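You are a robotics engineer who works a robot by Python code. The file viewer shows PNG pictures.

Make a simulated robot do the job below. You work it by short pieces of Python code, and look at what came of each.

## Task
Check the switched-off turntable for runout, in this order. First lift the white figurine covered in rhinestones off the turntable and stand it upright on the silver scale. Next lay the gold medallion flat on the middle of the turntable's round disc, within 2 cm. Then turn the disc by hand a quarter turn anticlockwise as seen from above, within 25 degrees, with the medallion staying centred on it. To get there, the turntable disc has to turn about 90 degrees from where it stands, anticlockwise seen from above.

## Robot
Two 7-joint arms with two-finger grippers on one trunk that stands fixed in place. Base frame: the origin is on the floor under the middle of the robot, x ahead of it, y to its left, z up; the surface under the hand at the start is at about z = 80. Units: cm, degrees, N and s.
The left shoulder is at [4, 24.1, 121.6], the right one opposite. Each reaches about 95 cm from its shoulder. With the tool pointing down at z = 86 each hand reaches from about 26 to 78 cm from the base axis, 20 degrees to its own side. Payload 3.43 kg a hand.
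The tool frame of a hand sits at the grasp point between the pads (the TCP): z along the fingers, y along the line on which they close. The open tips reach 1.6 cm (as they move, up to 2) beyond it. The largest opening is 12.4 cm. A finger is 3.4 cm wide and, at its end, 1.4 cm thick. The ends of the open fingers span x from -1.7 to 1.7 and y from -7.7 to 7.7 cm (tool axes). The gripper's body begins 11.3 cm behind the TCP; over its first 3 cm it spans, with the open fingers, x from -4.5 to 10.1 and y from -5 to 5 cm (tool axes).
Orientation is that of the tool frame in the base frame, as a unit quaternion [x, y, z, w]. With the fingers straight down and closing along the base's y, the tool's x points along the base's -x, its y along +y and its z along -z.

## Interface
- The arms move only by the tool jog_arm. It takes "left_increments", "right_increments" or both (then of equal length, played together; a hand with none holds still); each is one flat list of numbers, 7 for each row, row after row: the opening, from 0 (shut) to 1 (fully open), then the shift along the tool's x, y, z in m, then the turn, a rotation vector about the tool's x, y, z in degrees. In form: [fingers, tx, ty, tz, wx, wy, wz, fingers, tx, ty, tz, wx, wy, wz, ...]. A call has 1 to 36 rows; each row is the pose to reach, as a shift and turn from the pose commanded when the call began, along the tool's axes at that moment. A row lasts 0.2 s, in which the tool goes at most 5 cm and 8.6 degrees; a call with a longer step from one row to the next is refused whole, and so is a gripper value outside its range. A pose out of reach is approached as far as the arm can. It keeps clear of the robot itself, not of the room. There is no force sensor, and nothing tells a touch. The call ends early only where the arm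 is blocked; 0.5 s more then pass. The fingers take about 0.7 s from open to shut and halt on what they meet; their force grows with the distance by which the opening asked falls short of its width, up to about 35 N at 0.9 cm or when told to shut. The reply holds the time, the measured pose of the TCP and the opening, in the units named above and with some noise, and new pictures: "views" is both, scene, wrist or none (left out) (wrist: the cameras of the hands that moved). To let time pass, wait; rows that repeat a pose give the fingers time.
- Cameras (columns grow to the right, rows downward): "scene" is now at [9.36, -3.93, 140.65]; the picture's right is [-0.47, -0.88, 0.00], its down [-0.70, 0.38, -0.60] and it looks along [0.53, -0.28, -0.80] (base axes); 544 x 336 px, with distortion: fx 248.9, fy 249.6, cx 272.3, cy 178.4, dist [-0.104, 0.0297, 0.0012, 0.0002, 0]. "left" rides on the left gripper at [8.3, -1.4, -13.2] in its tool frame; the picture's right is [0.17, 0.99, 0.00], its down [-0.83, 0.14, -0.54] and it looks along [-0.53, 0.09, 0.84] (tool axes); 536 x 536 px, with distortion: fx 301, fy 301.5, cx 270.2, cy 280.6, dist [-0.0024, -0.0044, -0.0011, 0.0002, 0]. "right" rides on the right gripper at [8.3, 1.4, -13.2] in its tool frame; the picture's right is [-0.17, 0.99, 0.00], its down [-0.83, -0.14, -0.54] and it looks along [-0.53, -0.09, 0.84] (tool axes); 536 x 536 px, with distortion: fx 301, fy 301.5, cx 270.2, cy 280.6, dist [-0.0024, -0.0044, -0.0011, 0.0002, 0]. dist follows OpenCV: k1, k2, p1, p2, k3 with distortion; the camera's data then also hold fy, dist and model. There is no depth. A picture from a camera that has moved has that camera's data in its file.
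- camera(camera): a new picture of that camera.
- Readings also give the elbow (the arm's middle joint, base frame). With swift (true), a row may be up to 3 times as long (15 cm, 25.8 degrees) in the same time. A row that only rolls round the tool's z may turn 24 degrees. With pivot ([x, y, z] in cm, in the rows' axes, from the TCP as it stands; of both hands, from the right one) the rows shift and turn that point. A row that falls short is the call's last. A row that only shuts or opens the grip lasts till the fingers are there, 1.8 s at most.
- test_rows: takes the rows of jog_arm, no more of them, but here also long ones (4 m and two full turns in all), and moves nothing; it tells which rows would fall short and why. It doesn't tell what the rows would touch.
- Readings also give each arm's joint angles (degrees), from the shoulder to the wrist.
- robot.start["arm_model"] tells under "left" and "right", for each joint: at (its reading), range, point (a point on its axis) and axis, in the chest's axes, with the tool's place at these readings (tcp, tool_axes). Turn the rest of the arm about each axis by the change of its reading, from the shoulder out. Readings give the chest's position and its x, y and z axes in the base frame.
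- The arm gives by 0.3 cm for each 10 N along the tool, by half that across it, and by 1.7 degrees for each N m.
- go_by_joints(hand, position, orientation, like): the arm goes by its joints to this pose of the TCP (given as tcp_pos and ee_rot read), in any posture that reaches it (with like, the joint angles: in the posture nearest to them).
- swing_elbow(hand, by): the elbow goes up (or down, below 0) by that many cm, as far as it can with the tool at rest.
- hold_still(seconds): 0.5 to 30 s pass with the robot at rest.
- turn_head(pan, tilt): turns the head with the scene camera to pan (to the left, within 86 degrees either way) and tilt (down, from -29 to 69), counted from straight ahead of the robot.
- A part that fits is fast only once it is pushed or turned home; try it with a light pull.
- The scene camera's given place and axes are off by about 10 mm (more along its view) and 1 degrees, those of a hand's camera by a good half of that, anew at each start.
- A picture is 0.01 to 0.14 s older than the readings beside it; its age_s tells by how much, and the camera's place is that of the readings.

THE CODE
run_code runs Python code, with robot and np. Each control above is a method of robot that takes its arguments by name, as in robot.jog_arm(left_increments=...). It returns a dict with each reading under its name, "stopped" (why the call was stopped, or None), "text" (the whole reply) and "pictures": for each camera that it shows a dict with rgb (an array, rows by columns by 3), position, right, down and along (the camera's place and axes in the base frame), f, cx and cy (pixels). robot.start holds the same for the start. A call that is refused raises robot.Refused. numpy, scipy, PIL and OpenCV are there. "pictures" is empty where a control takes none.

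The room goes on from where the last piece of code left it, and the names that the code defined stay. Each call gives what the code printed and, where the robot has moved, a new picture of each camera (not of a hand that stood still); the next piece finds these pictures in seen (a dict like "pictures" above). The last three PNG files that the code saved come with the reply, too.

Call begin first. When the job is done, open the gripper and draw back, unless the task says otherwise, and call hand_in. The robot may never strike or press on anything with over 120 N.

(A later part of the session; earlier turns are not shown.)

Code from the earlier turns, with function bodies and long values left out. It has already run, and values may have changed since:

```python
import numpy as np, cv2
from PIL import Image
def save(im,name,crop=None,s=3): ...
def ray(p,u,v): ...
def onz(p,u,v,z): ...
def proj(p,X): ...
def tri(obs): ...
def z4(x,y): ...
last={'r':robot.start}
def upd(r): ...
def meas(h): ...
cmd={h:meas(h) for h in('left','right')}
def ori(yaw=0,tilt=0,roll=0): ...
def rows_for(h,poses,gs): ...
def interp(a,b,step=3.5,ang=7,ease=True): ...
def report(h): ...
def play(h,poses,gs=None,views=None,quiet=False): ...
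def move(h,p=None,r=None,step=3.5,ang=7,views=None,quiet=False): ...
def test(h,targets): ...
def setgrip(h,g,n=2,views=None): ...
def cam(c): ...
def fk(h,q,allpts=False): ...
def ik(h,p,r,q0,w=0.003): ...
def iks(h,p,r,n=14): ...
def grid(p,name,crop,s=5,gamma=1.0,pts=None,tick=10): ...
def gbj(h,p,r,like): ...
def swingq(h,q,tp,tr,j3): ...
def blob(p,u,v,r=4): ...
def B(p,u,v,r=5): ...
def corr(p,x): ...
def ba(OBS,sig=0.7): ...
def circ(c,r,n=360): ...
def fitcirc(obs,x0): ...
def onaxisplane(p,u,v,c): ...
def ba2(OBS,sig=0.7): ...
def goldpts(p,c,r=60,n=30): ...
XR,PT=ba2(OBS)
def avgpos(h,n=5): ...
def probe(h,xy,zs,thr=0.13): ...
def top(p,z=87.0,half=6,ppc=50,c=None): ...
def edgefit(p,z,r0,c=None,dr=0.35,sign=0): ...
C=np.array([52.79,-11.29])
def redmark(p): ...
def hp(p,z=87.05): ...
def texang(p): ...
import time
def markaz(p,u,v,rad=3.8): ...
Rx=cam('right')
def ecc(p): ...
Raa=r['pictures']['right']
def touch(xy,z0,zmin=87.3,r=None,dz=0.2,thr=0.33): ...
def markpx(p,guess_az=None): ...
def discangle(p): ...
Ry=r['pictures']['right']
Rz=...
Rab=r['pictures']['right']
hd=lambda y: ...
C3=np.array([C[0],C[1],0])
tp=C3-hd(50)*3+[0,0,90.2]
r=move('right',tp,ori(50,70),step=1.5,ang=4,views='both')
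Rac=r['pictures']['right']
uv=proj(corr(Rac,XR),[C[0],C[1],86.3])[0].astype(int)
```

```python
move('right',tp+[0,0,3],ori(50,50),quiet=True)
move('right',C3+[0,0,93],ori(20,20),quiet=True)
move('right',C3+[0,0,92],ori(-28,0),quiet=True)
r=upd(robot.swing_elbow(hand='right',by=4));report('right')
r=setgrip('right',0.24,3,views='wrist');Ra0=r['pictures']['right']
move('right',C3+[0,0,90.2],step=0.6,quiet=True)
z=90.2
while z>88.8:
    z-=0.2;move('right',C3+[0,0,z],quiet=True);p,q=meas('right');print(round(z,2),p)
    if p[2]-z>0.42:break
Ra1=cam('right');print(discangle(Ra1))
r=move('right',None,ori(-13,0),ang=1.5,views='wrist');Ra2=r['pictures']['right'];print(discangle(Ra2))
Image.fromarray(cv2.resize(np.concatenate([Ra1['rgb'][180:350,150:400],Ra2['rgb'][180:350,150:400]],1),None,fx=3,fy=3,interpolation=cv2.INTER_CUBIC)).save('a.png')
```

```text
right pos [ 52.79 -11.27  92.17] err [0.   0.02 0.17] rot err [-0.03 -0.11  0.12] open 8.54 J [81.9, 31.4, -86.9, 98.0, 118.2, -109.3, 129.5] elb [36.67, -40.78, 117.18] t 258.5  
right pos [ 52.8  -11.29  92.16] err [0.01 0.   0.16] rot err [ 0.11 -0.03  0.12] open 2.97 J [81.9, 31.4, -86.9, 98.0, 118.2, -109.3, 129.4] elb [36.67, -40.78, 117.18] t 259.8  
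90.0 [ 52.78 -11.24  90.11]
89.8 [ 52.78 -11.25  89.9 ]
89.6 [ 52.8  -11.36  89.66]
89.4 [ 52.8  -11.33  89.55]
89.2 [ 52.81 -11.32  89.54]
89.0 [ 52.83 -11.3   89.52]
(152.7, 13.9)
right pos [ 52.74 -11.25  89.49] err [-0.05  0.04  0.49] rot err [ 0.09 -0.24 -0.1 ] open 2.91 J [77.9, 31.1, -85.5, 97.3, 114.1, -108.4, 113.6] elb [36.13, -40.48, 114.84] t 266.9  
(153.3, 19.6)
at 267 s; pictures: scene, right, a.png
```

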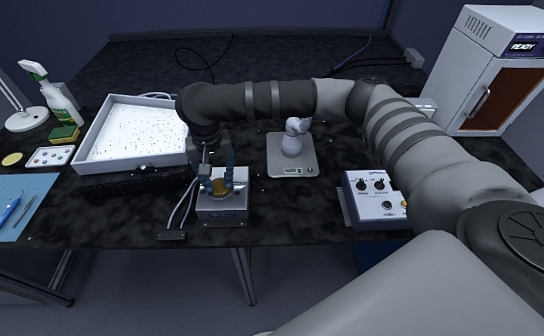

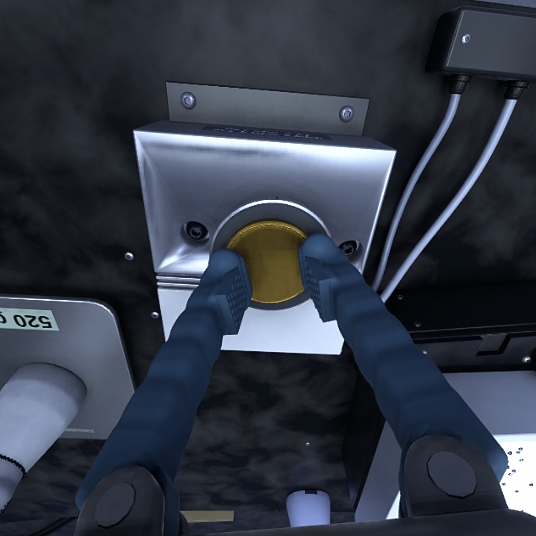

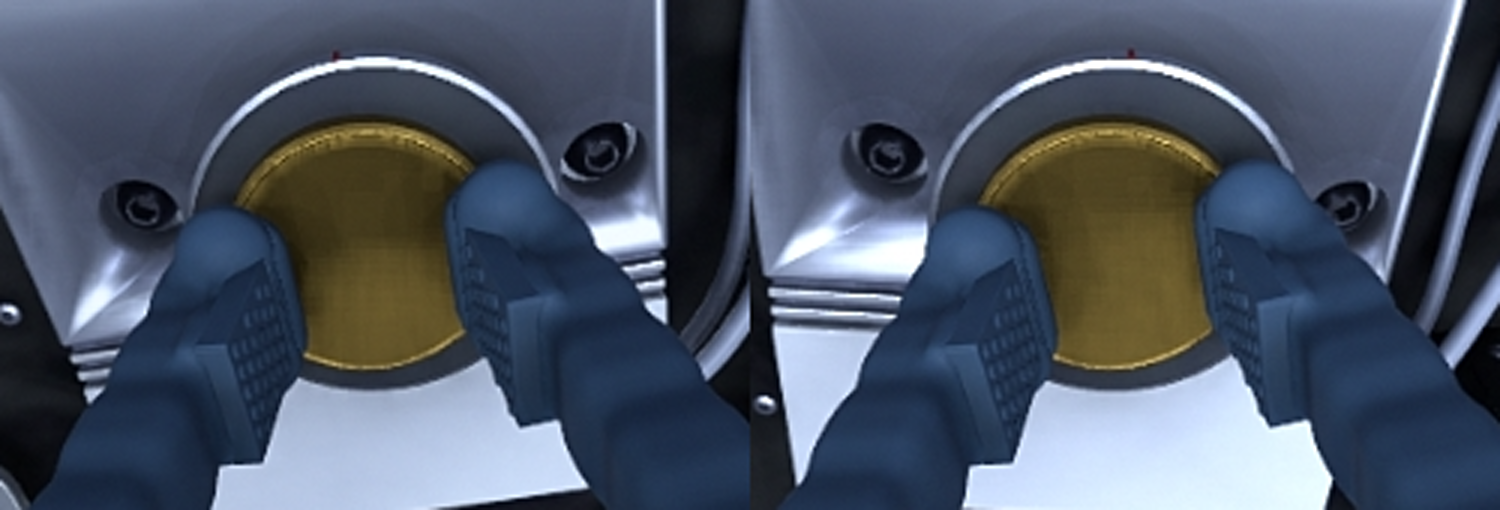

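```python
move('right',C3+[0,0,90.6],step=0.6,quiet=True)
r=setgrip('right',0.67,3,views='wrist');print(ecc(r['pictures']['right']))
def gauge(z,ws,w0):
    play('right',[cmd['right']]*3,[w0/12.41]*3,quiet=True)
    move('right',C3+[0,0,z],step=0.4,quiet=True);print('z',z,meas('right')[0])
    for w in ws:
        play('right',[cmd['right']]*3,[w/12.41]*3,quiet=True);o=last['r']['right_opening'];p,q=meas('right');print('    asked',w,'got',o,'z',p[2])
        if o-w>0.12 or p[2]-z>0.35:break
    play('right',[cmd['right']]*3,[w0/12.41]*3,quiet=True)
for z in (88.65,88.5,88.35):
    gauge(z,[7.8,7.45,7.1,6.75],8.3)
```

```text
right pos [ 52.69 -11.19  90.75] err [-0.1   0.1   0.15] rot err [ 0.21 -0.14  0.14] open 8.29 J [79.4, 31.3, -85.7, 97.8, 115.9, -109.3, 114.1] elb [36.42, -40.21, 116.04] t 269.6  
(array([ 52.9 , -11.25,   3.76]), array([ 52.8 , -11.36,   2.86]), array([-0.09, -0.11]))
z 88.65 [ 52.86 -11.27  88.68]
    asked 7.8 got 7.77 z 88.68
    asked 7.45 got 7.47 z 88.68
    asked 7.1 got 7.06 z 88.72
    asked 6.75 got 6.83 z 88.88
z 88.5 [ 52.77 -11.23  88.52]
    asked 7.8 got 7.81 z 88.51
    asked 7.45 got 7.49 z 88.53
    asked 7.1 got 7.11 z 88.78
    asked 6.75 got 6.68 z 88.9
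z 88.35 [ 52.8  -11.21  88.38]
    asked 7.8 got 7.81 z 88.37
    asked 7.45 got 7.38 z 88.59
    asked 7.1 got 7.1 z 88.74
at 293 s; pictures: scene, right
```

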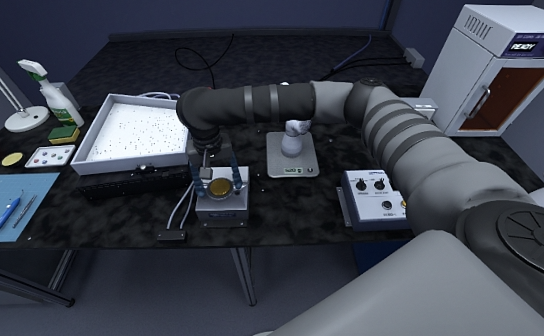

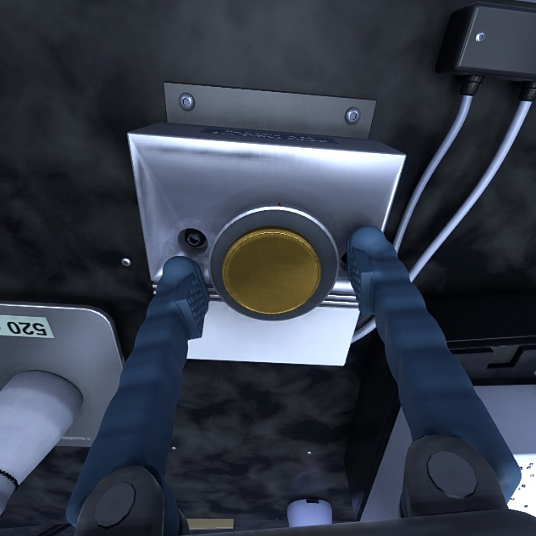

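```python
def lag():
    p,q=meas('right');return round(float(np.degrees((q*cmd['right'][1].inv()).as_rotvec())[2]),2),round(float(p[2]),2),last['r']['right_opening']
def twist(yaws,pic=True):
    for y in yaws:
        r=move('right',None,ori(y,0),ang=1.5,views='wrist' if pic else None,quiet=True)
        print('   yaw',y,'lag,z,open',lag(),discangle(r['pictures']['right']) if pic else '')
move('right',C3+[0,0,89.6],step=0.6,quiet=True)
move('right',None,ori(-28,0),ang=4,quiet=True)
setgrip('right',8.5/12.41,3)
move('right',C3+[0,0,88.3],step=0.5,quiet=True);move('right',C3+[0,0,87.65],step=0.2)
print('housing only');twist([-26,-24,-22,-16,-18,-20,-22,-28],False)
move('right',C3+[0,0,89.5],step=0.5,quiet=True)
setgrip('right',6.5/12.41,3)
move('right',C3+[0,0,88.38],step=0.2)
print('disc top only');twist([-26,-24,-22,-16,-18,-20,-22,-28])
move('right',C3+[0,0,90],step=0.5,quiet=True)
```

```text
right pos [ 52.73 -11.25  89.81] err [-0.06  0.04  0.21] rot err [-0.11  0.03  0.23] open 8.5 J [79.6, 31.1, -87.5, 97.1, 115.0, -107.3, 128.0] elb [36.67, -40.23, 115.87] t 296.8  
right pos [ 52.82 -11.25  87.95] err [0.03 0.04 0.3 ] rot err [-0.11  0.03  0.23] open 8.5 J [77.7, 30.8, -87.7, 96.3, 112.5, -105.7, 126.9] elb [36.43, -40.29, 114.84] t 299.4  
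housing only
   yaw -26 lag,z,open (-0.02, 87.94, 8.5) 
   yaw -24 lag,z,open (-0.13, 87.95, 8.5) 
   yaw -22 lag,z,open (-0.37, 87.94, 8.5) 
   yaw -16 lag,z,open (0.02, 87.94, 8.59) 
   yaw -18 lag,z,open (0.75, 87.94, 8.52) 
   yaw -20 lag,z,open (0.66, 87.94, 8.52) 
   yaw -22 lag,z,open (0.44, 87.94, 8.52) 
   yaw -28 lag,z,open (0.71, 87.94, 8.52) 
right pos [ 52.85 -11.32  89.62] err [ 0.06 -0.03  0.12] rot err [-0.03 -0.11  0.34] open 6.52 J [80.0, 31.2, -88.2, 97.2, 114.8, -106.4, 127.5] elb [36.5, -40.62, 115.97] t 311.5  
right pos [ 52.94 -11.27  88.94] err [0.15 0.02 0.56] rot err [-0.28 -0.17  0.34] open 6.56 J [79.3, 30.8, -88.4, 96.6, 113.8, -105.9, 127.1] elb [36.54, -40.49, 115.52] t 313.2  
disc top only
   yaw -26 lag,z,open (-0.24, 88.94, 6.54) (153.2, 19.2)
   yaw -24 lag,z,open (-0.24, 88.9, 6.54) (153.0, 17.7)
   yaw -22 lag,z,open (-0.73, 88.9, 6.54) (153.3, 21.0)
   yaw -16 lag,z,open (-0.21, 88.89, 6.54) (153.2, 15.8)
   yaw -18 lag,z,open (0.75, 88.93, 6.51) (153.1, 17.4)
   yaw -20 lag,z,open (0.66, 88.78, 6.51) (152.8, 12.7)
   yaw -22 lag,z,open (0.44, 88.84, 6.54) (153.1, 24.9)
   yaw -28 lag,z,open (0.59, 88.9, 6.47) (152.8, 21.2)
at 324 s; pictures: scene, right
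```

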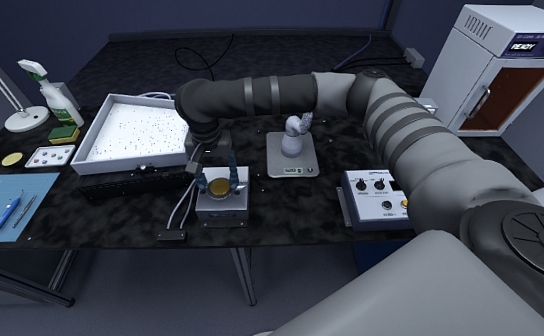

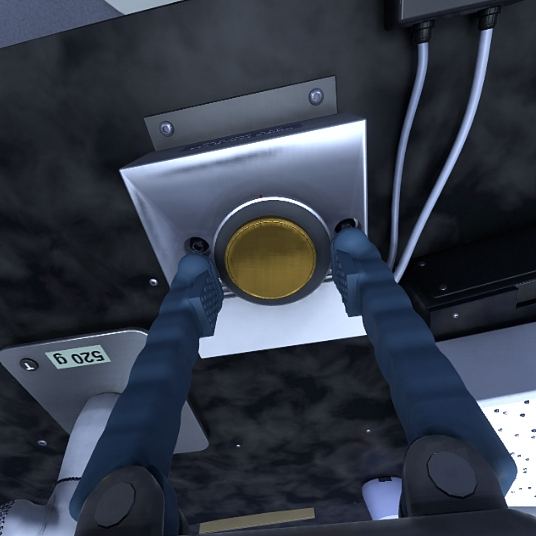

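```python
setgrip('right',8.4/12.41,3)
move('right',C3+[0,0,88.3],step=0.5,quiet=True);move('right',C3+[0,0,87.72],step=0.2)
setgrip('right',0.62,3);setgrip('right',0.585,3);r=setgrip('right',0.50,4,views='wrist');print(discangle(r['pictures']['right']))
twist(np.arange(-27,-15.5,1.0))
```

```text
right pos [ 52.8  -11.28  90.11] err [0.01 0.01 0.11] rot err [0.14 0.08 0.23] open 8.46 J [80.3, 31.3, -87.8, 97.3, 115.5, -106.8, 127.7] elb [36.55, -40.34, 116.31] t 325.5  
right pos [ 52.85 -11.13  88.08] err [0.06 0.16 0.36] rot err [0.03 0.11 0.23] open 8.46 J [78.0, 30.9, -88.1, 96.4, 112.5, -105.0, 126.5] elb [36.32, -40.33, 114.74] t 328.1  
right pos [ 52.72 -11.31  87.93] err [-0.07 -0.02  0.21] rot err [0.03 0.11 0.23] open 7.68 J [78.1, 31.0, -88.2, 96.6, 112.6, -105.1, 126.6] elb [36.13, -40.22, 114.92] t 329.1  
right pos [ 52.72 -11.3   87.93] err [-0.07 -0.01  0.21] rot err [-0.   -0.    0.23] open 7.68 J [78.1, 30.9, -88.2, 96.5, 112.6, -105.1, 126.6] elb [36.13, -40.22, 114.92] t 330.3  
right pos [ 52.72 -11.3   87.93] err [-0.07 -0.01  0.21] rot err [-0.   -0.    0.23] open 7.68 J [78.1, 30.9, -88.2, 96.5, 112.6, -105.1, 126.6] elb [36.13, -40.22, 114.92] t 331.7  
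(153.2, 25.4)
   yaw -27.0 lag,z,open (-0.77, 87.94, 7.68) (153.2, 29.0)
   yaw -26.0 lag,z,open (-1.66, 87.94, 7.68) (153.2, 29.7)
   yaw -25.0 lag,z,open (-2.54, 87.94, 7.68) (153.0, 28.3)
   yaw -24.0 lag,z,open (-3.54, 87.94, 7.68) (153.1, 28.6)
   yaw -23.0 lag,z,open (-4.07, 87.94, 7.68) (153.2, 21.4)
   yaw -22.0 lag,z,open (-4.13, 87.94, 7.68) (153.2, 19.8)
   yaw -21.0 lag,z,open (-2.79, 87.95, 7.68) (153.2, 24.8)
   yaw -20.0 lag,z,open (-3.54, 87.95, 7.68) (153.3, 24.1)
   yaw -19.0 lag,z,open (-3.49, 87.95, 7.68) (153.3, 20.9)
   yaw -18.0 lag,z,open (-3.79, 87.95, 7.68) (153.3, 21.7)
   yaw -17.0 lag,z,open (-3.73, 87.95, 7.63) (153.5, 21.1)
   yaw -16.0 lag,z,open (-3.81, 87.94, 7.63) (153.5, 25.6)
at 338 s; pictures: scene, right
```

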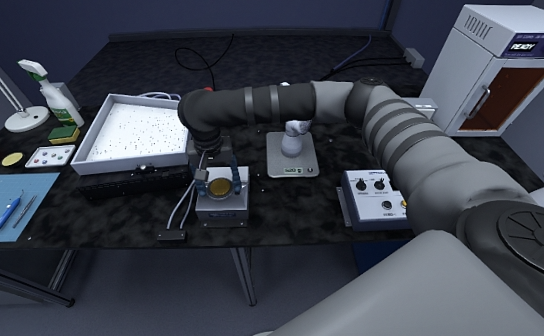

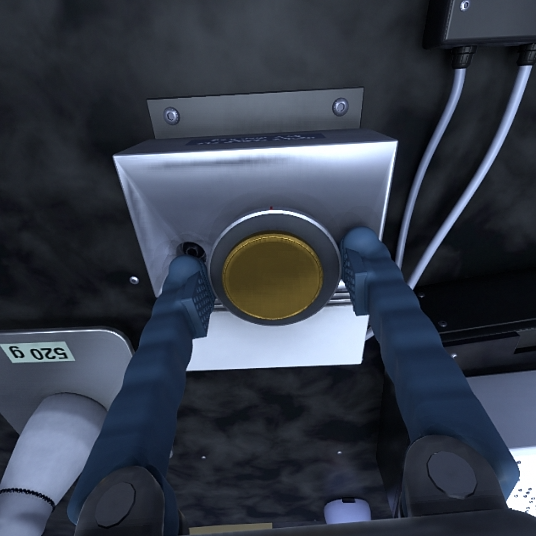

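```python
move('right',None,ori(-16.6,0),ang=1.5)
HP=[]
for i in range(5):
    if i: upd(robot.hold_still(seconds=10))
    p=cam('right');HP.append(p);print(last['r']['time'],lag(),discangle(p),np.round(markpx(p),2),np.round(blob(p,172.5,116,6),2),np.round(blob(p,340.5,106.5,6),2))
```

```text
right pos [ 52.71 -11.32  87.94] err [-0.08 -0.03  0.22] rot err [ 0.1  -0.13 -3.1 ] open 7.63 J [77.6, 31.0, -87.4, 96.6, 112.5, -105.7, 118.7] elb [36.37, -40.07, 114.64] t 338.9  
338.9 (-3.1, 87.94, 7.63) (153.4, 23.3) [271.16 207.73  23.33] [172.   114.16] [340.34 105.28]
348.9 (-2.63, 87.94, 7.63) (153.5, 24.2) [271.23 207.62  24.24] [172.78 113.53] [340.78 105.68]
358.9 (-2.4, 87.94, 7.63) (153.9, 22.7) [271.3  207.6   22.68] [173.51 113.34] [340.81 106.12]
368.9 (-2.16, 87.94, 7.63) (154.1, 19.7) [271.33 207.63  19.72] [174.05 113.19] [341.41 106.47]
378.9 (-1.82, 87.94, 7.63) (154.1, 16.5) [271.51 207.75  16.45] [174.26 112.99] [341.74 106.7 ]
at 379 s; pictures: scene
```

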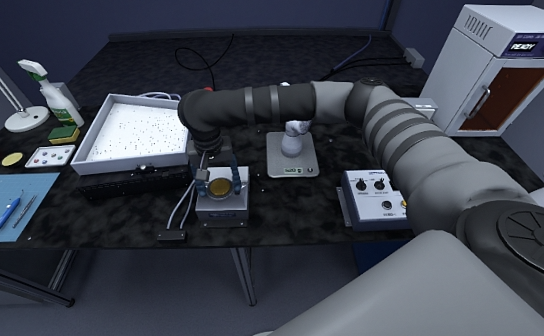

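```python
def myaw():
    q=meas('right')[1];y=q.apply([0,1,0]);return float(np.degrees(np.arctan2(y[1],y[0]))-90+180)%360-180
ZC=87.78
def steady(T,lead=3.5,dt=10):
    t0=last['r']['time']
    while last['r']['time']-t0<T:
        r=play('right',[(C3+[0,0,ZC],ori(myaw()+lead,0))],quiet=True)
        if r['stopped']:return False
        r=upd(robot.hold_still(seconds=dt))
        if r['stopped'] or meas('right')[0][2]>88.25 or last['r']['right_opening']<7.45:
            report('right');return False
    return True
w0=time.time()
for i in range(4):
    ok=steady(30);p=cam('right');print(last['r']['time'],'hand',round(myaw(),2),lag(),discangle(p),np.round(markpx(p),2),'wall',round(time.time()-w0))
    if not ok:break
```

```text
410.2 hand -17.61 (-3.16, 87.94, 7.63) (154.9, 26.6) [271.75 207.61  26.62] wall 41
441.4 hand -16.55 (-3.26, 87.94, 7.66) (155.8, 23.1) [272.19 207.67  23.05] wall 85
472.8 hand -15.29 (-3.05, 87.94, 7.66) (156.5, 21.6) [272.59 207.54  21.62] wall 129
504.0 hand -14.48 (-3.16, 87.94, 7.66) (157.2, 20.8) [272.96 207.58  20.76] wall 174
at 504 s; pictures: scene, right
```

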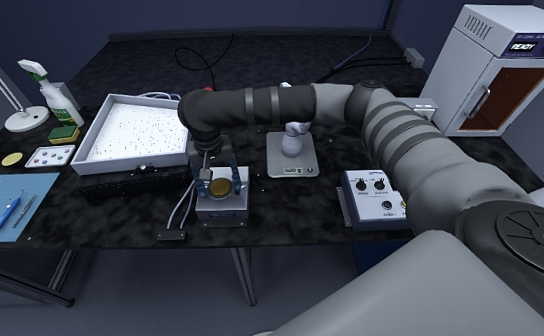

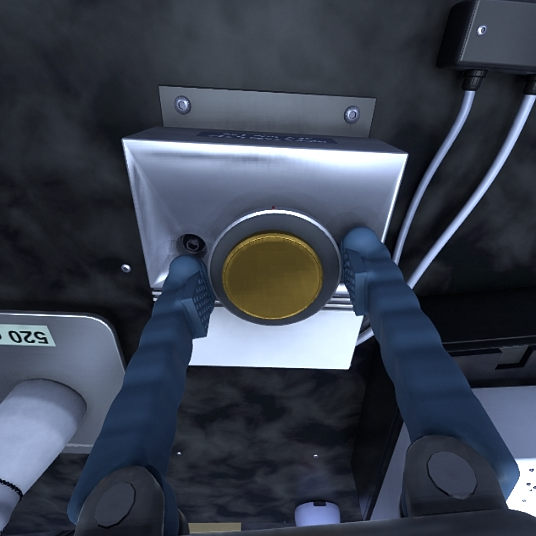

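```python
def session(wall,target=243.0,lead=3.7):
    w0=time.time()
    while time.time()-w0<wall:
        ok=steady(60,lead);p=cam('right');a=discangle(p)
        print(last['r']['time'],'hand',round(myaw(),1),lag(),'mark',a,np.round(markpx(p)[:2],1),'ecc',ecc(p)[2],'wall',round(time.time()-w0))
        if not ok or a[0]>=target or a[1]<5:break
    grid(p,'a.png',(160,180,390,350),4,0.8);return p
p=session(260)
```

```text
566.9 hand -11.9 (-3.23, 87.94, 7.66) mark (159.0, 18.8) [273.8 207.6] ecc [-0.01 -0.14] wall 92
629.4 hand -9.5 (-3.23, 87.94, 7.66) mark (160.8, 21.5) [274.5 207.5] ecc [-0.06 -0.14] wall 168
692.2 hand -7.2 (-3.24, 87.94, 7.66) mark (162.6, 18.5) [275.3 207.5] ecc [-0.05 -0.13] wall 263
at 692 s; pictures: scene, right, a.png
```

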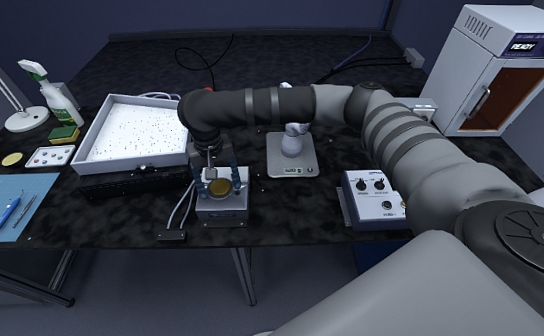

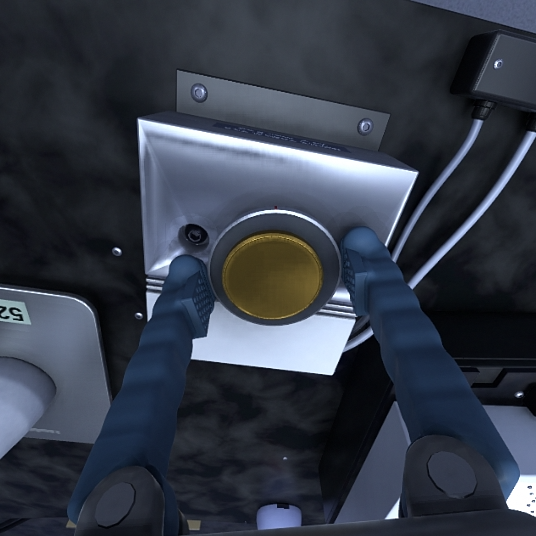

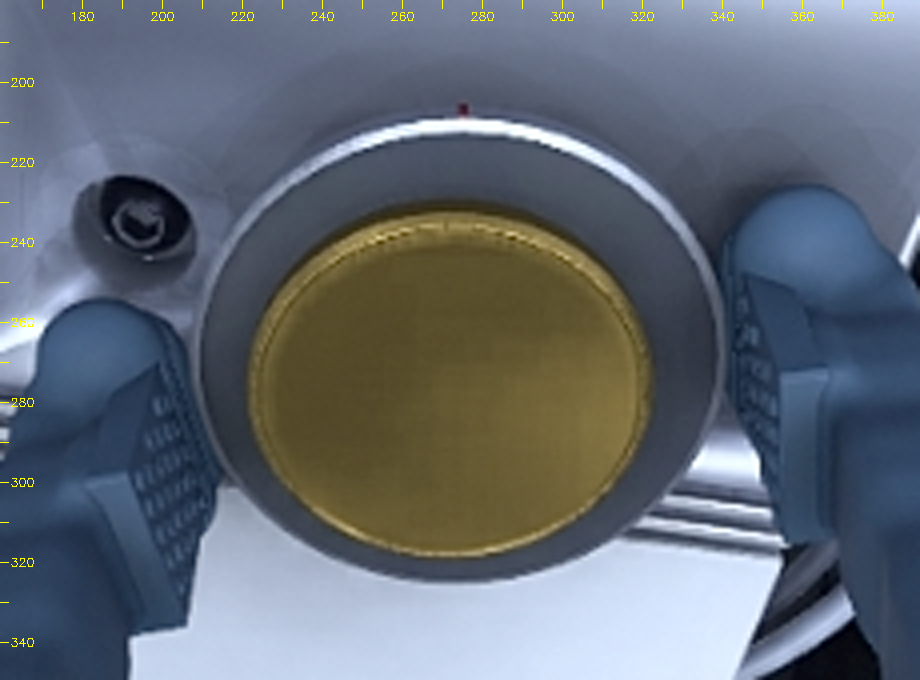

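```python
p=session(420)
```

```text
755.0 hand -4.9 (-3.36, 87.94, 7.66) mark (164.2, 21.7) [276.1 207.4] ecc [-0.05 -0.13] wall 99
817.4 hand -2.6 (-3.36, 87.94, 7.66) mark (166.0, 19.2) [276.6 207.5] ecc [-0.04 -0.12] wall 188
880.2 hand -0.1 (-3.01, 87.94, 7.66) mark (167.9, 22.0) [277.6 207.2] ecc [-0.04 -0.12] wall 279
943.4 hand 3.9 (-2.78, 87.97, 7.66) mark (169.5, 20.8) [280.3 205.6] ecc [-0.03 -0.11] wall 361
1006.5 hand 10.2 (-3.24, 87.97, 7.62) mark (171.2, 21.4) [286.7 207.5] ecc [-0.03 -0.11] wall 449
at 1006 s; pictures: scene, right, a.png
```

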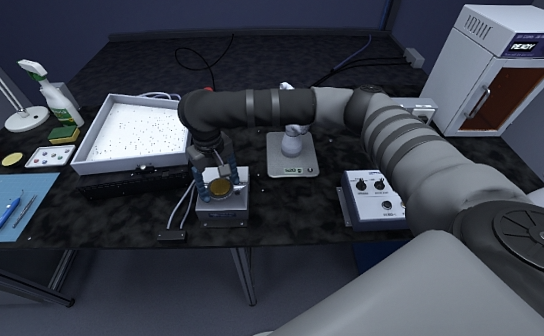

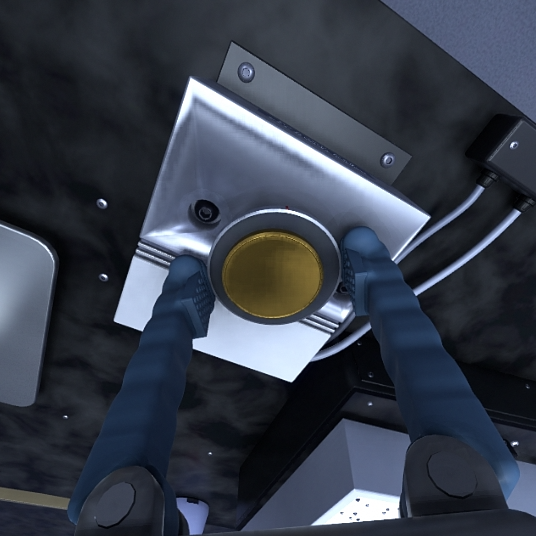

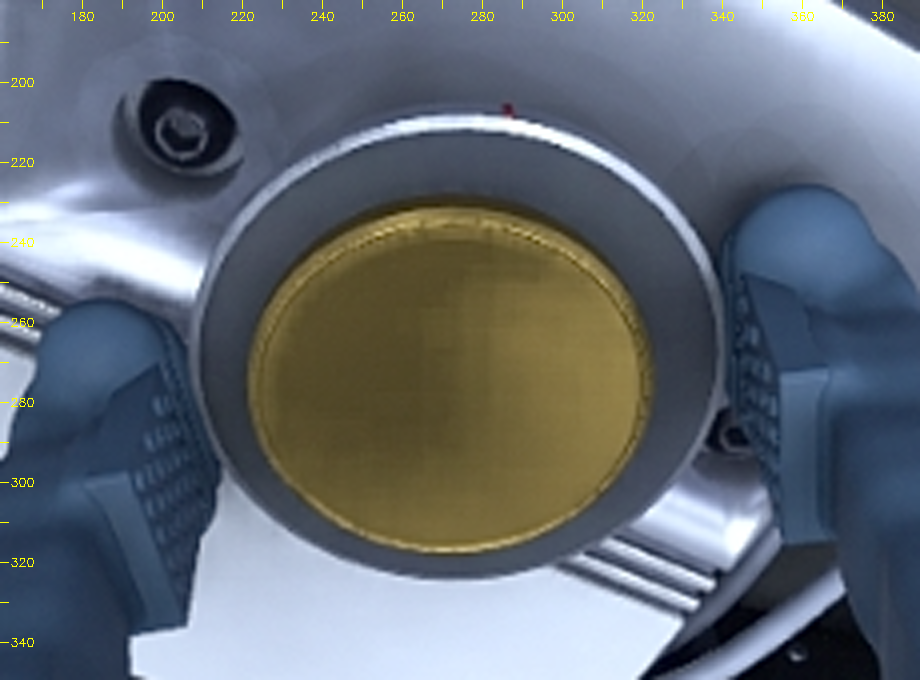

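```python
def session(wall,target=243.0,lead=3.4):
    w0=time.time()
    while time.time()-w0<wall:
        ok=steady(60,lead);p=cam('right');a=discangle(p)
        print(last['r']['time'],'hand',round(myaw(),1),lag(),'mark',a,np.round(markpx(p)[:2],1),'ecc',ecc(p)[2],'wall',round(time.time()-w0))
        if not ok or a[0]>=target or a[1]<5 or myaw()>90 or markpx(p)[0]>303:break
    grid(p,'a.png',(160,180,390,350),4,0.8);return p
p=session(560)
```

```text
1069.0 hand 12.7 (-2.94, 87.97, 7.62) mark (172.8, 22.9) [287.8 207.4] ecc [-0.03 -0.11] wall 91
1131.3 hand 14.9 (-2.95, 87.97, 7.62) mark (174.5, 21.7) [288.5 207.2] ecc [-0.02 -0.1 ] wall 169
1193.7 hand 17.0 (-3.06, 87.97, 7.66) mark (175.9, 22.5) [289.1 207.4] ecc [ 0.02 -0.1 ] wall 250
1256.5 hand 19.1 (-2.93, 87.97, 7.66) mark (177.6, 21.0) [289.7 207.5] ecc [-0.02 -0.1 ] wall 342
1318.7 hand 21.0 (-3.15, 87.97, 7.66) mark (179.1, 19.1) [290.5 207.7] ecc [-0.01 -0.11] wall 435
1381.0 hand 23.2 (-2.95, 87.97, 7.66) mark (180.6, 19.1) [291.2 207.8] ecc [-0.01 -0.1 ] wall 530
1443.2 hand 25.3 (-2.93, 87.97, 7.66) mark (182.2, 22.3) [291.7 207.9] ecc [-0.  -0.1] wall 617
at 1443 s; pictures: scene, right, a.png
```

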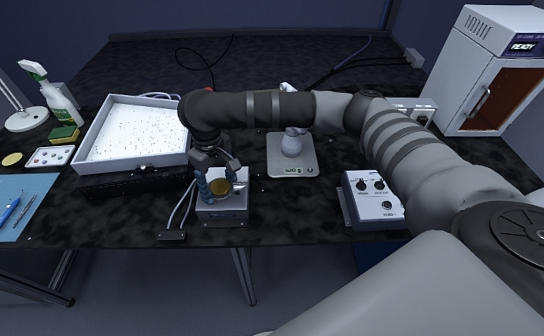

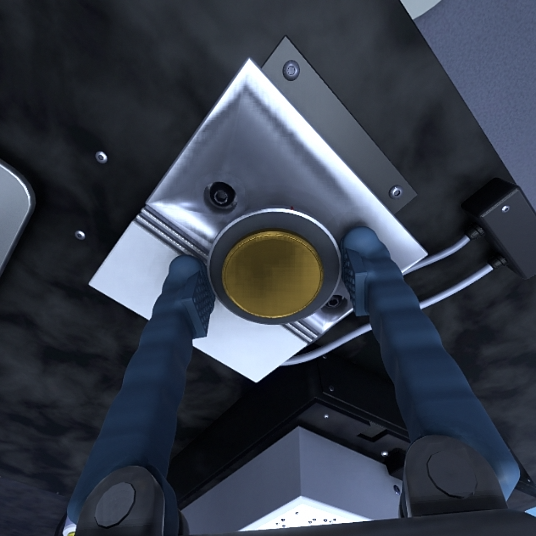

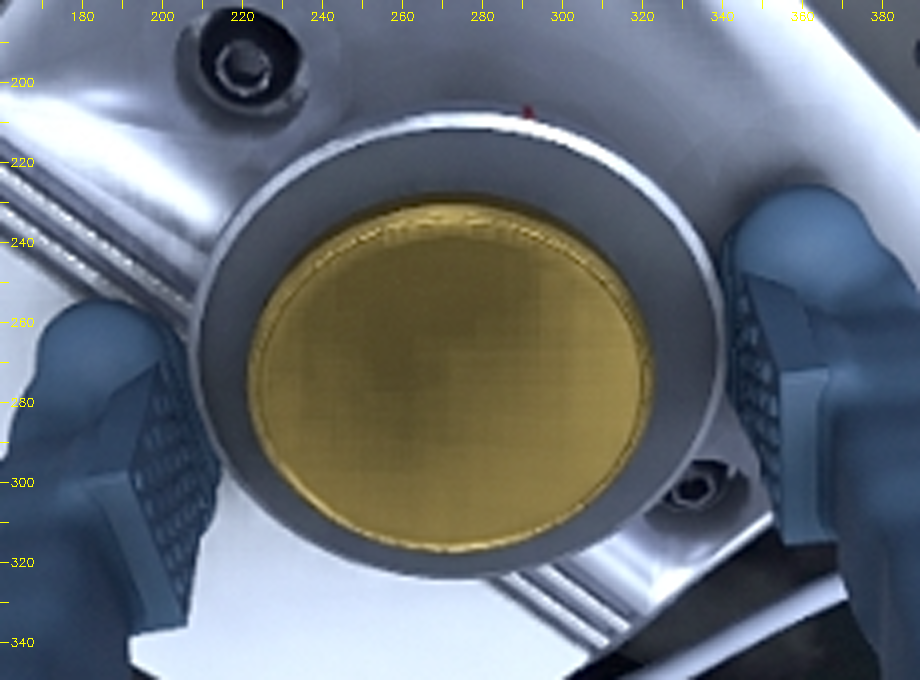

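```python
p=session(600,lead=3.5)
```

```text
1505.1 hand 27.3 (-3.28, 87.97, 7.66) mark (183.8, 18.3) [292.2 208.1] ecc [ 0.01 -0.09] wall 81
1567.2 hand 29.4 (-3.14, 87.97, 7.66) mark (185.5, 21.6) [292.8 208.2] ecc [-0.  -0.1] wall 177
1629.1 hand 31.4 (-3.17, 87.97, 7.66) mark (187.1, 20.0) [293.4 208.3] ecc [-0.   -0.09] wall 264
1691.4 hand 33.6 (-3.03, 87.97, 7.66) mark (188.7, 20.6) [294.1 208.4] ecc [ 0.   -0.09] wall 357
1753.7 hand 35.9 (-3.14, 87.97, 7.66) mark (190.1, 20.3) [294.9 208.5] ecc [ 0.01 -0.09] wall 443
1816.1 hand 38.3 (-3.28, 87.97, 7.66) mark (191.8, 22.5) [296.  208.7] ecc [ 0.02 -0.09] wall 520
1878.8 hand 40.6 (-3.25, 87.97, 7.66) mark (193.4, 20.8) [296.8 209.1] ecc [ 0.03 -0.08] wall 614
at 1879 s; pictures: scene, right, a.png
```

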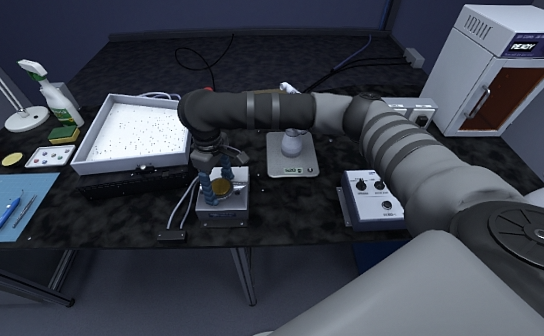

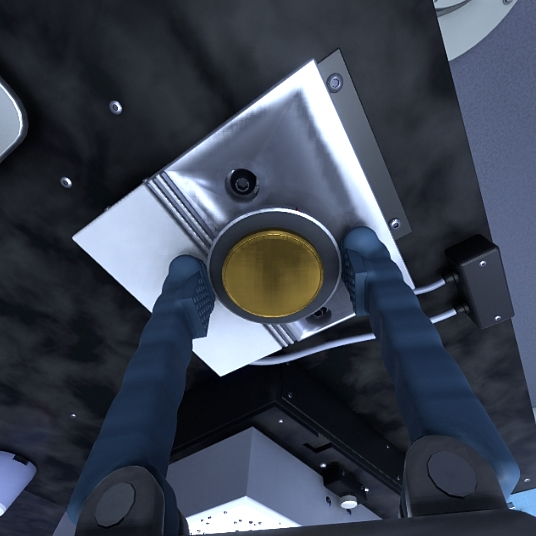

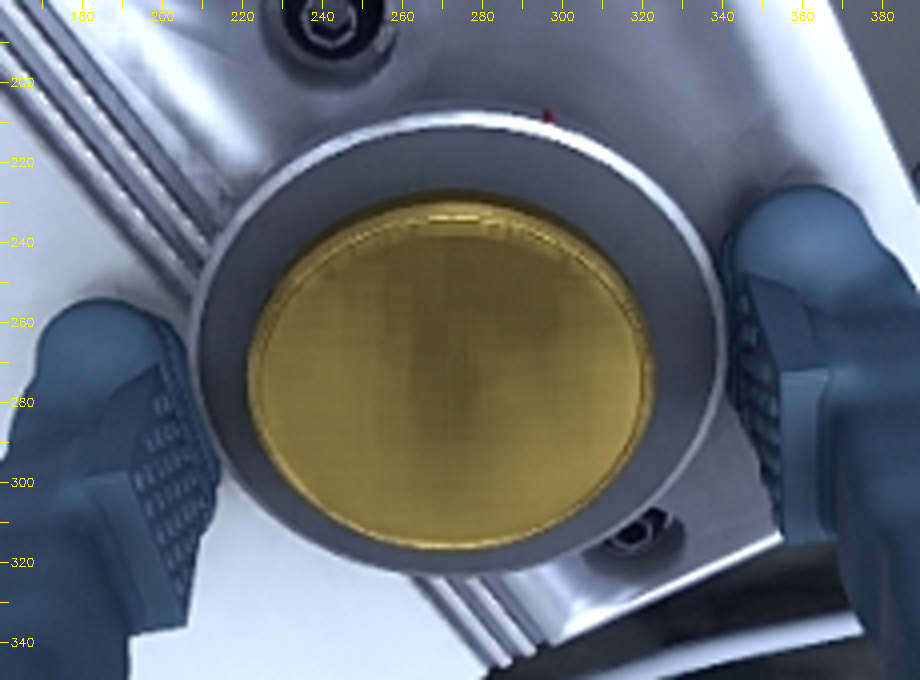

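```python
def letgo():
    move('right',C3+[0,0,ZC],ori(myaw(),0),ang=1.5,quiet=True)
    setgrip('right',8.5/12.41,3)
    r=move('right',C3+[0,0,90.3],step=0.6,views='wrist');return r['pictures']['right']
def grab(yaw):
    r=move('right',None,ori(yaw,0),ang=5,views='wrist',quiet=True);print('free',discangle(r['pictures']['right']))
    move('right',C3+[0,0,88.3],step=0.5,quiet=True);move('right',C3+[0,0,87.72],step=0.2)
    setgrip('right',0.62,3);setgrip('right',0.585,3);r=setgrip('right',0.50,4,views='wrist');print(discangle(r['pictures']['right']))
print(discangle(letgo()))
grab(6)
if meas('right')[0][2]<88.2 and last['r']['right_opening']>7.5: p=session(520,lead=3.5)
```

```text
right pos [ 52.79 -11.33  87.99] err [ 0.   -0.04  0.21] rot err [ 0.04 -0.11  0.15] open 8.46 J [71.6, 30.5, -79.4, 96.7, 111.6, -113.4, 60.9] elb [35.68, -40.14, 111.61] t 1881.3  
right pos [ 52.86 -11.24  90.5 ] err [0.07 0.05 0.2 ] rot err [ 0.04 -0.11  0.  ] open 8.46 J [74.6, 30.7, -79.7, 97.5, 115.2, -114.9, 62.6] elb [36.05, -40.11, 113.2] t 1883.3  
(193.8, 11.9)
free (193.3, 9.7)
right pos [ 52.75 -11.26  88.05] err [-0.04  0.03  0.33] rot err [-0.22 -0.24  0.3 ] open 8.46 J [75.4, 30.8, -84.6, 96.8, 111.8, -108.6, 93.9] elb [36.07, -40.47, 113.52] t 1888.3  
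right pos [ 52.71 -11.18  87.91] err [-0.08  0.11  0.19] rot err [ 0.02 -0.34  0.3 ] open 7.65 J [75.4, 31.0, -84.5, 96.9, 111.9, -108.5, 93.8] elb [35.85, -40.28, 113.83] t 1889.2  
right pos [ 52.71 -11.2   87.92] err [-0.08  0.09  0.2 ] rot err [ 0.01 -0.23  0.3 ] open 7.65 J [75.4, 31.0, -84.5, 96.8, 111.9, -108.5, 93.8] elb [35.85, -40.28, 113.83] t 1890.4  
right pos [ 52.71 -11.2   87.92] err [-0.08  0.09  0.2 ] rot err [ 0.01 -0.23  0.3 ] open 7.65 J [75.4, 31.0, -84.5, 96.8, 111.9, -108.5, 93.8] elb [35.85, -40.28, 113.83] t 1892.0  
(193.5, 21.9)
1954.3 hand 8.3 (-3.15, 87.92, 7.65) mark (194.7, 19.2) [252.9 210.4] ecc [ 0.03 -0.16] wall 96
2016.9 hand 10.6 (-3.04, 87.92, 7.65) mark (196.5, 23.9) [253.7 209.9] ecc [ 0.03 -0.14] wall 193
2078.9 hand 12.7 (-3.16, 87.92, 7.65) mark (198.0, 23.7) [254.4 209.9] ecc [ 0.05 -0.14] wall 283
2141.0 hand 14.8 (-3.16, 87.92, 7.65) mark (199.7, 33.4) [255.  209.7] ecc [ 0.04 -0.14] wall 372
2203.2 hand 16.8 (-3.26, 87.92, 7.68) mark (201.2, 23.9) [255.5 209.3] ecc [ 0.04 -0.14] wall 473
2265.4 hand 18.9 (-3.26, 87.92, 7.68) mark (203.0, 23.2) [256.1 209.3] ecc [ 0.05 -0.14] wall 574
at 2265 s; pictures: scene, right, a.png
```

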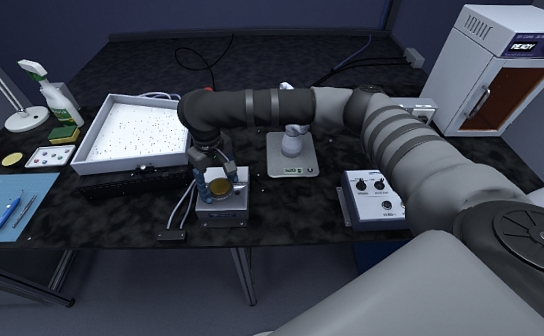

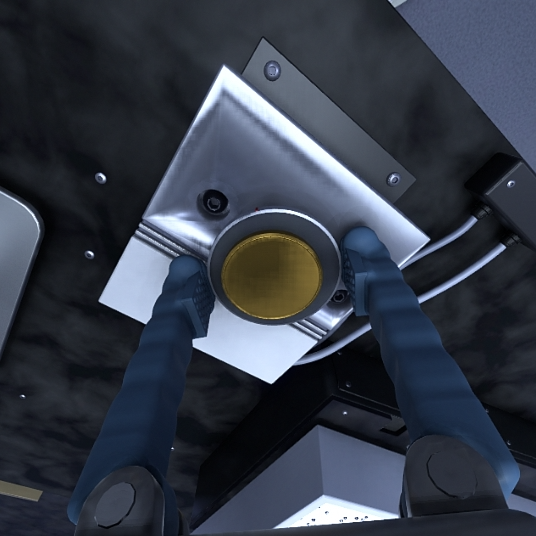

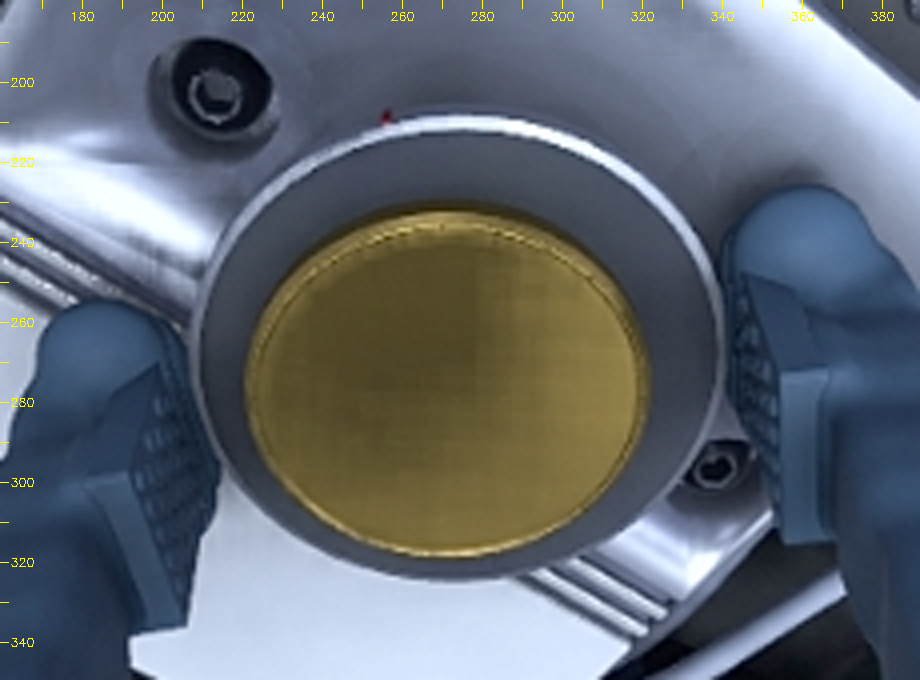

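```python
p=session(620,lead=3.5)
```

```text
2327.5 hand 20.9 (-3.25, 87.92, 7.68) mark (204.5, 23.6) [256.7 208.9] ecc [ 0.06 -0.14] wall 84
2389.7 hand 23.1 (-3.16, 87.92, 7.68) mark (206.0, 21.1) [257.4 208.6] ecc [ 0.06 -0.13] wall 176
2451.9 hand 25.0 (-3.36, 87.92, 7.68) mark (207.6, 26.6) [258.  208.6] ecc [ 0.06 -0.12] wall 262
2514.3 hand 27.2 (-3.28, 87.92, 7.68) mark (209.2, 18.7) [258.6 208.3] ecc [ 0.07 -0.12] wall 358
2576.3 hand 29.3 (-3.14, 87.92, 7.68) mark (210.7, 22.2) [259.2 208. ] ecc [ 0.07 -0.12] wall 453
2638.2 hand 31.3 (-3.14, 87.92, 7.68) mark (212.6, 18.0) [259.6 208. ] ecc [ 0.08 -0.12] wall 550
2700.3 hand 33.5 (-3.17, 87.92, 7.68) mark (214.2, 23.0) [260.3 207.9] ecc [ 0.08 -0.12] wall 656
at 2700 s; pictures: scene, right, a.png
```

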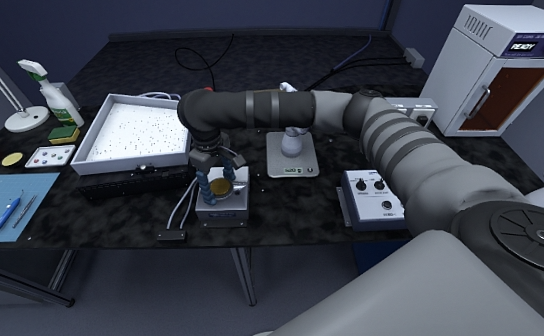

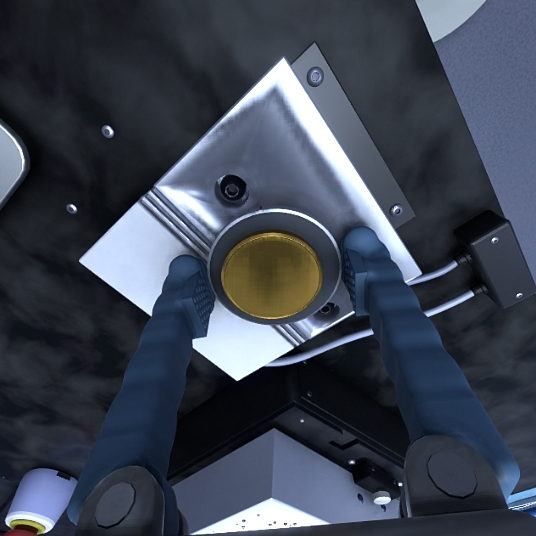

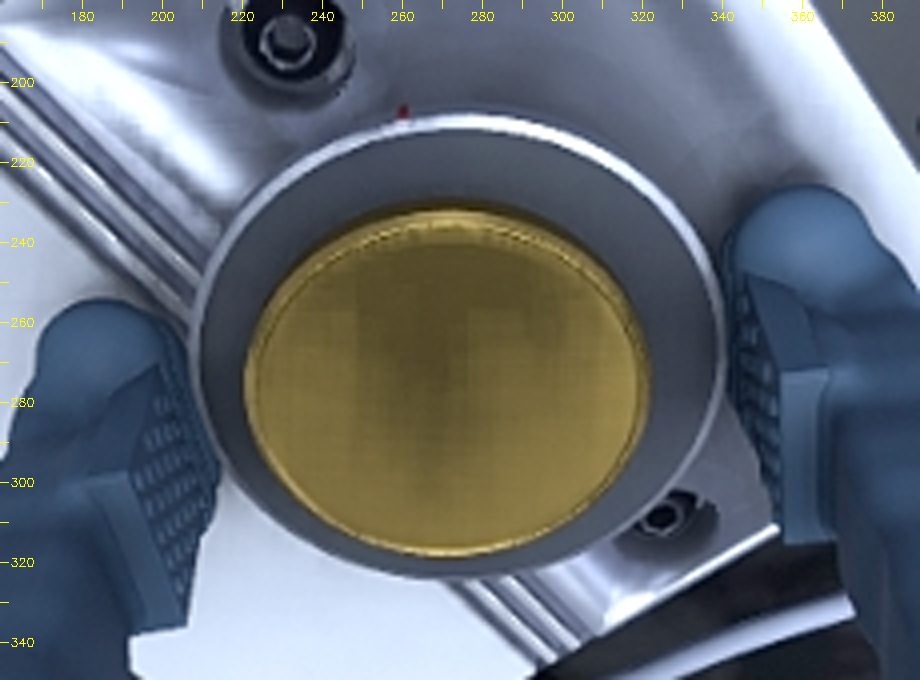

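```python
p=session(620,lead=3.5)
```

```text
2762.9 hand 36.1 (-3.14, 87.98, 7.68) mark (215.8, 20.0) [261.5 207.2] ecc [ 0.08 -0.11] wall 90
2824.9 hand 38.3 (-3.14, 87.98, 7.68) mark (217.4, 19.5) [262.3 207.3] ecc [ 0.1 -0.1] wall 190
2887.5 hand 40.5 (-3.14, 87.98, 7.68) mark (218.8, 19.8) [263.  207.1] ecc [ 0.09 -0.1 ] wall 276
2950.2 hand 44.0 (-2.52, 87.98, 7.68) mark (220.5, 22.6) [265.7 206.3] ecc [ 0.11 -0.09] wall 366
3012.9 hand 47.3 (-3.14, 87.98, 7.68) mark (222.1, 16.3) [268.1 206.4] ecc [ 0.1  -0.08] wall 458
3075.5 hand 49.8 (-2.99, 87.98, 7.64) mark (223.7, 16.5) [269.1 205.9] ecc [ 0.1  -0.07] wall 554
3138.1 hand 51.8 (-3.35, 87.98, 7.64) mark (225.4, 18.4) [269.8 206. ] ecc [ 0.11 -0.07] wall 642
at 3138 s; pictures: scene, right, a.png
```

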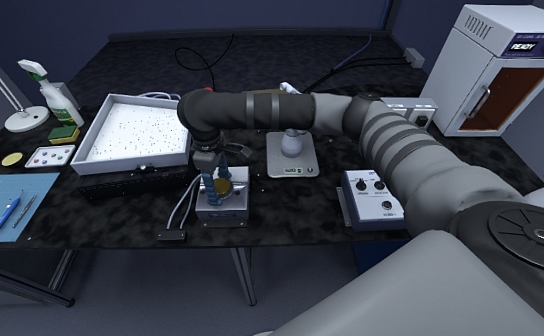

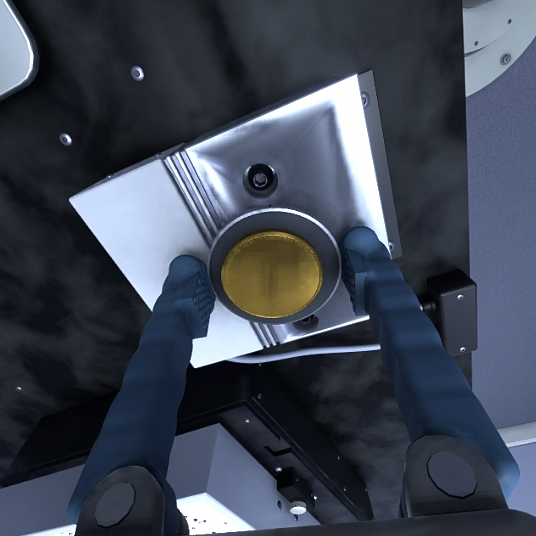

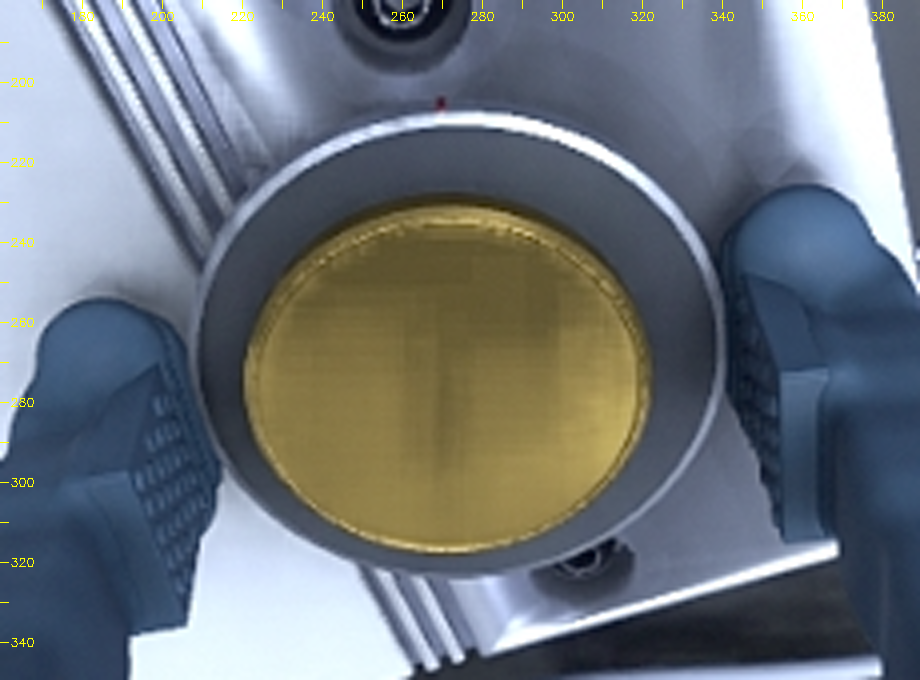

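```python
p=session(620,target=242,lead=3.5)
```

```text
3200.2 hand 54.2 (-3.09, 87.98, 7.64) mark (227.1, 16.7) [270.3 205.6] ecc [ 0.12 -0.07] wall 85
3262.2 hand 56.2 (-3.24, 87.98, 7.64) mark (228.7, 20.4) [271.  205.7] ecc [ 0.13 -0.06] wall 160
3324.3 hand 58.3 (-3.09, 87.98, 7.68) mark (230.4, 18.7) [271.7 205.7] ecc [ 0.12 -0.06] wall 231
3386.3 hand 60.3 (-3.14, 87.98, 7.68) mark (231.8, 14.5) [272.5 205.6] ecc [ 0.13 -0.05] wall 322
3448.3 hand 62.3 (-3.24, 87.98, 7.68) mark (233.3, 16.4) [273.  205.7] ecc [ 0.12 -0.05] wall 422
3510.1 hand 64.4 (-3.09, 87.98, 7.68) mark (234.9, 17.5) [273.8 205.7] ecc [ 0.13 -0.04] wall 509
3571.9 hand 66.4 (-3.15, 87.98, 7.68) mark (236.5, 16.3) [274.3 205.7] ecc [ 0.13 -0.04] wall 592
3634.1 hand 68.4 (-3.25, 87.98, 7.68) mark (238.1, 19.1) [275.1 205.7] ecc [ 0.13 -0.03] wall 681
at 3634 s; pictures: scene, right, a.png
```

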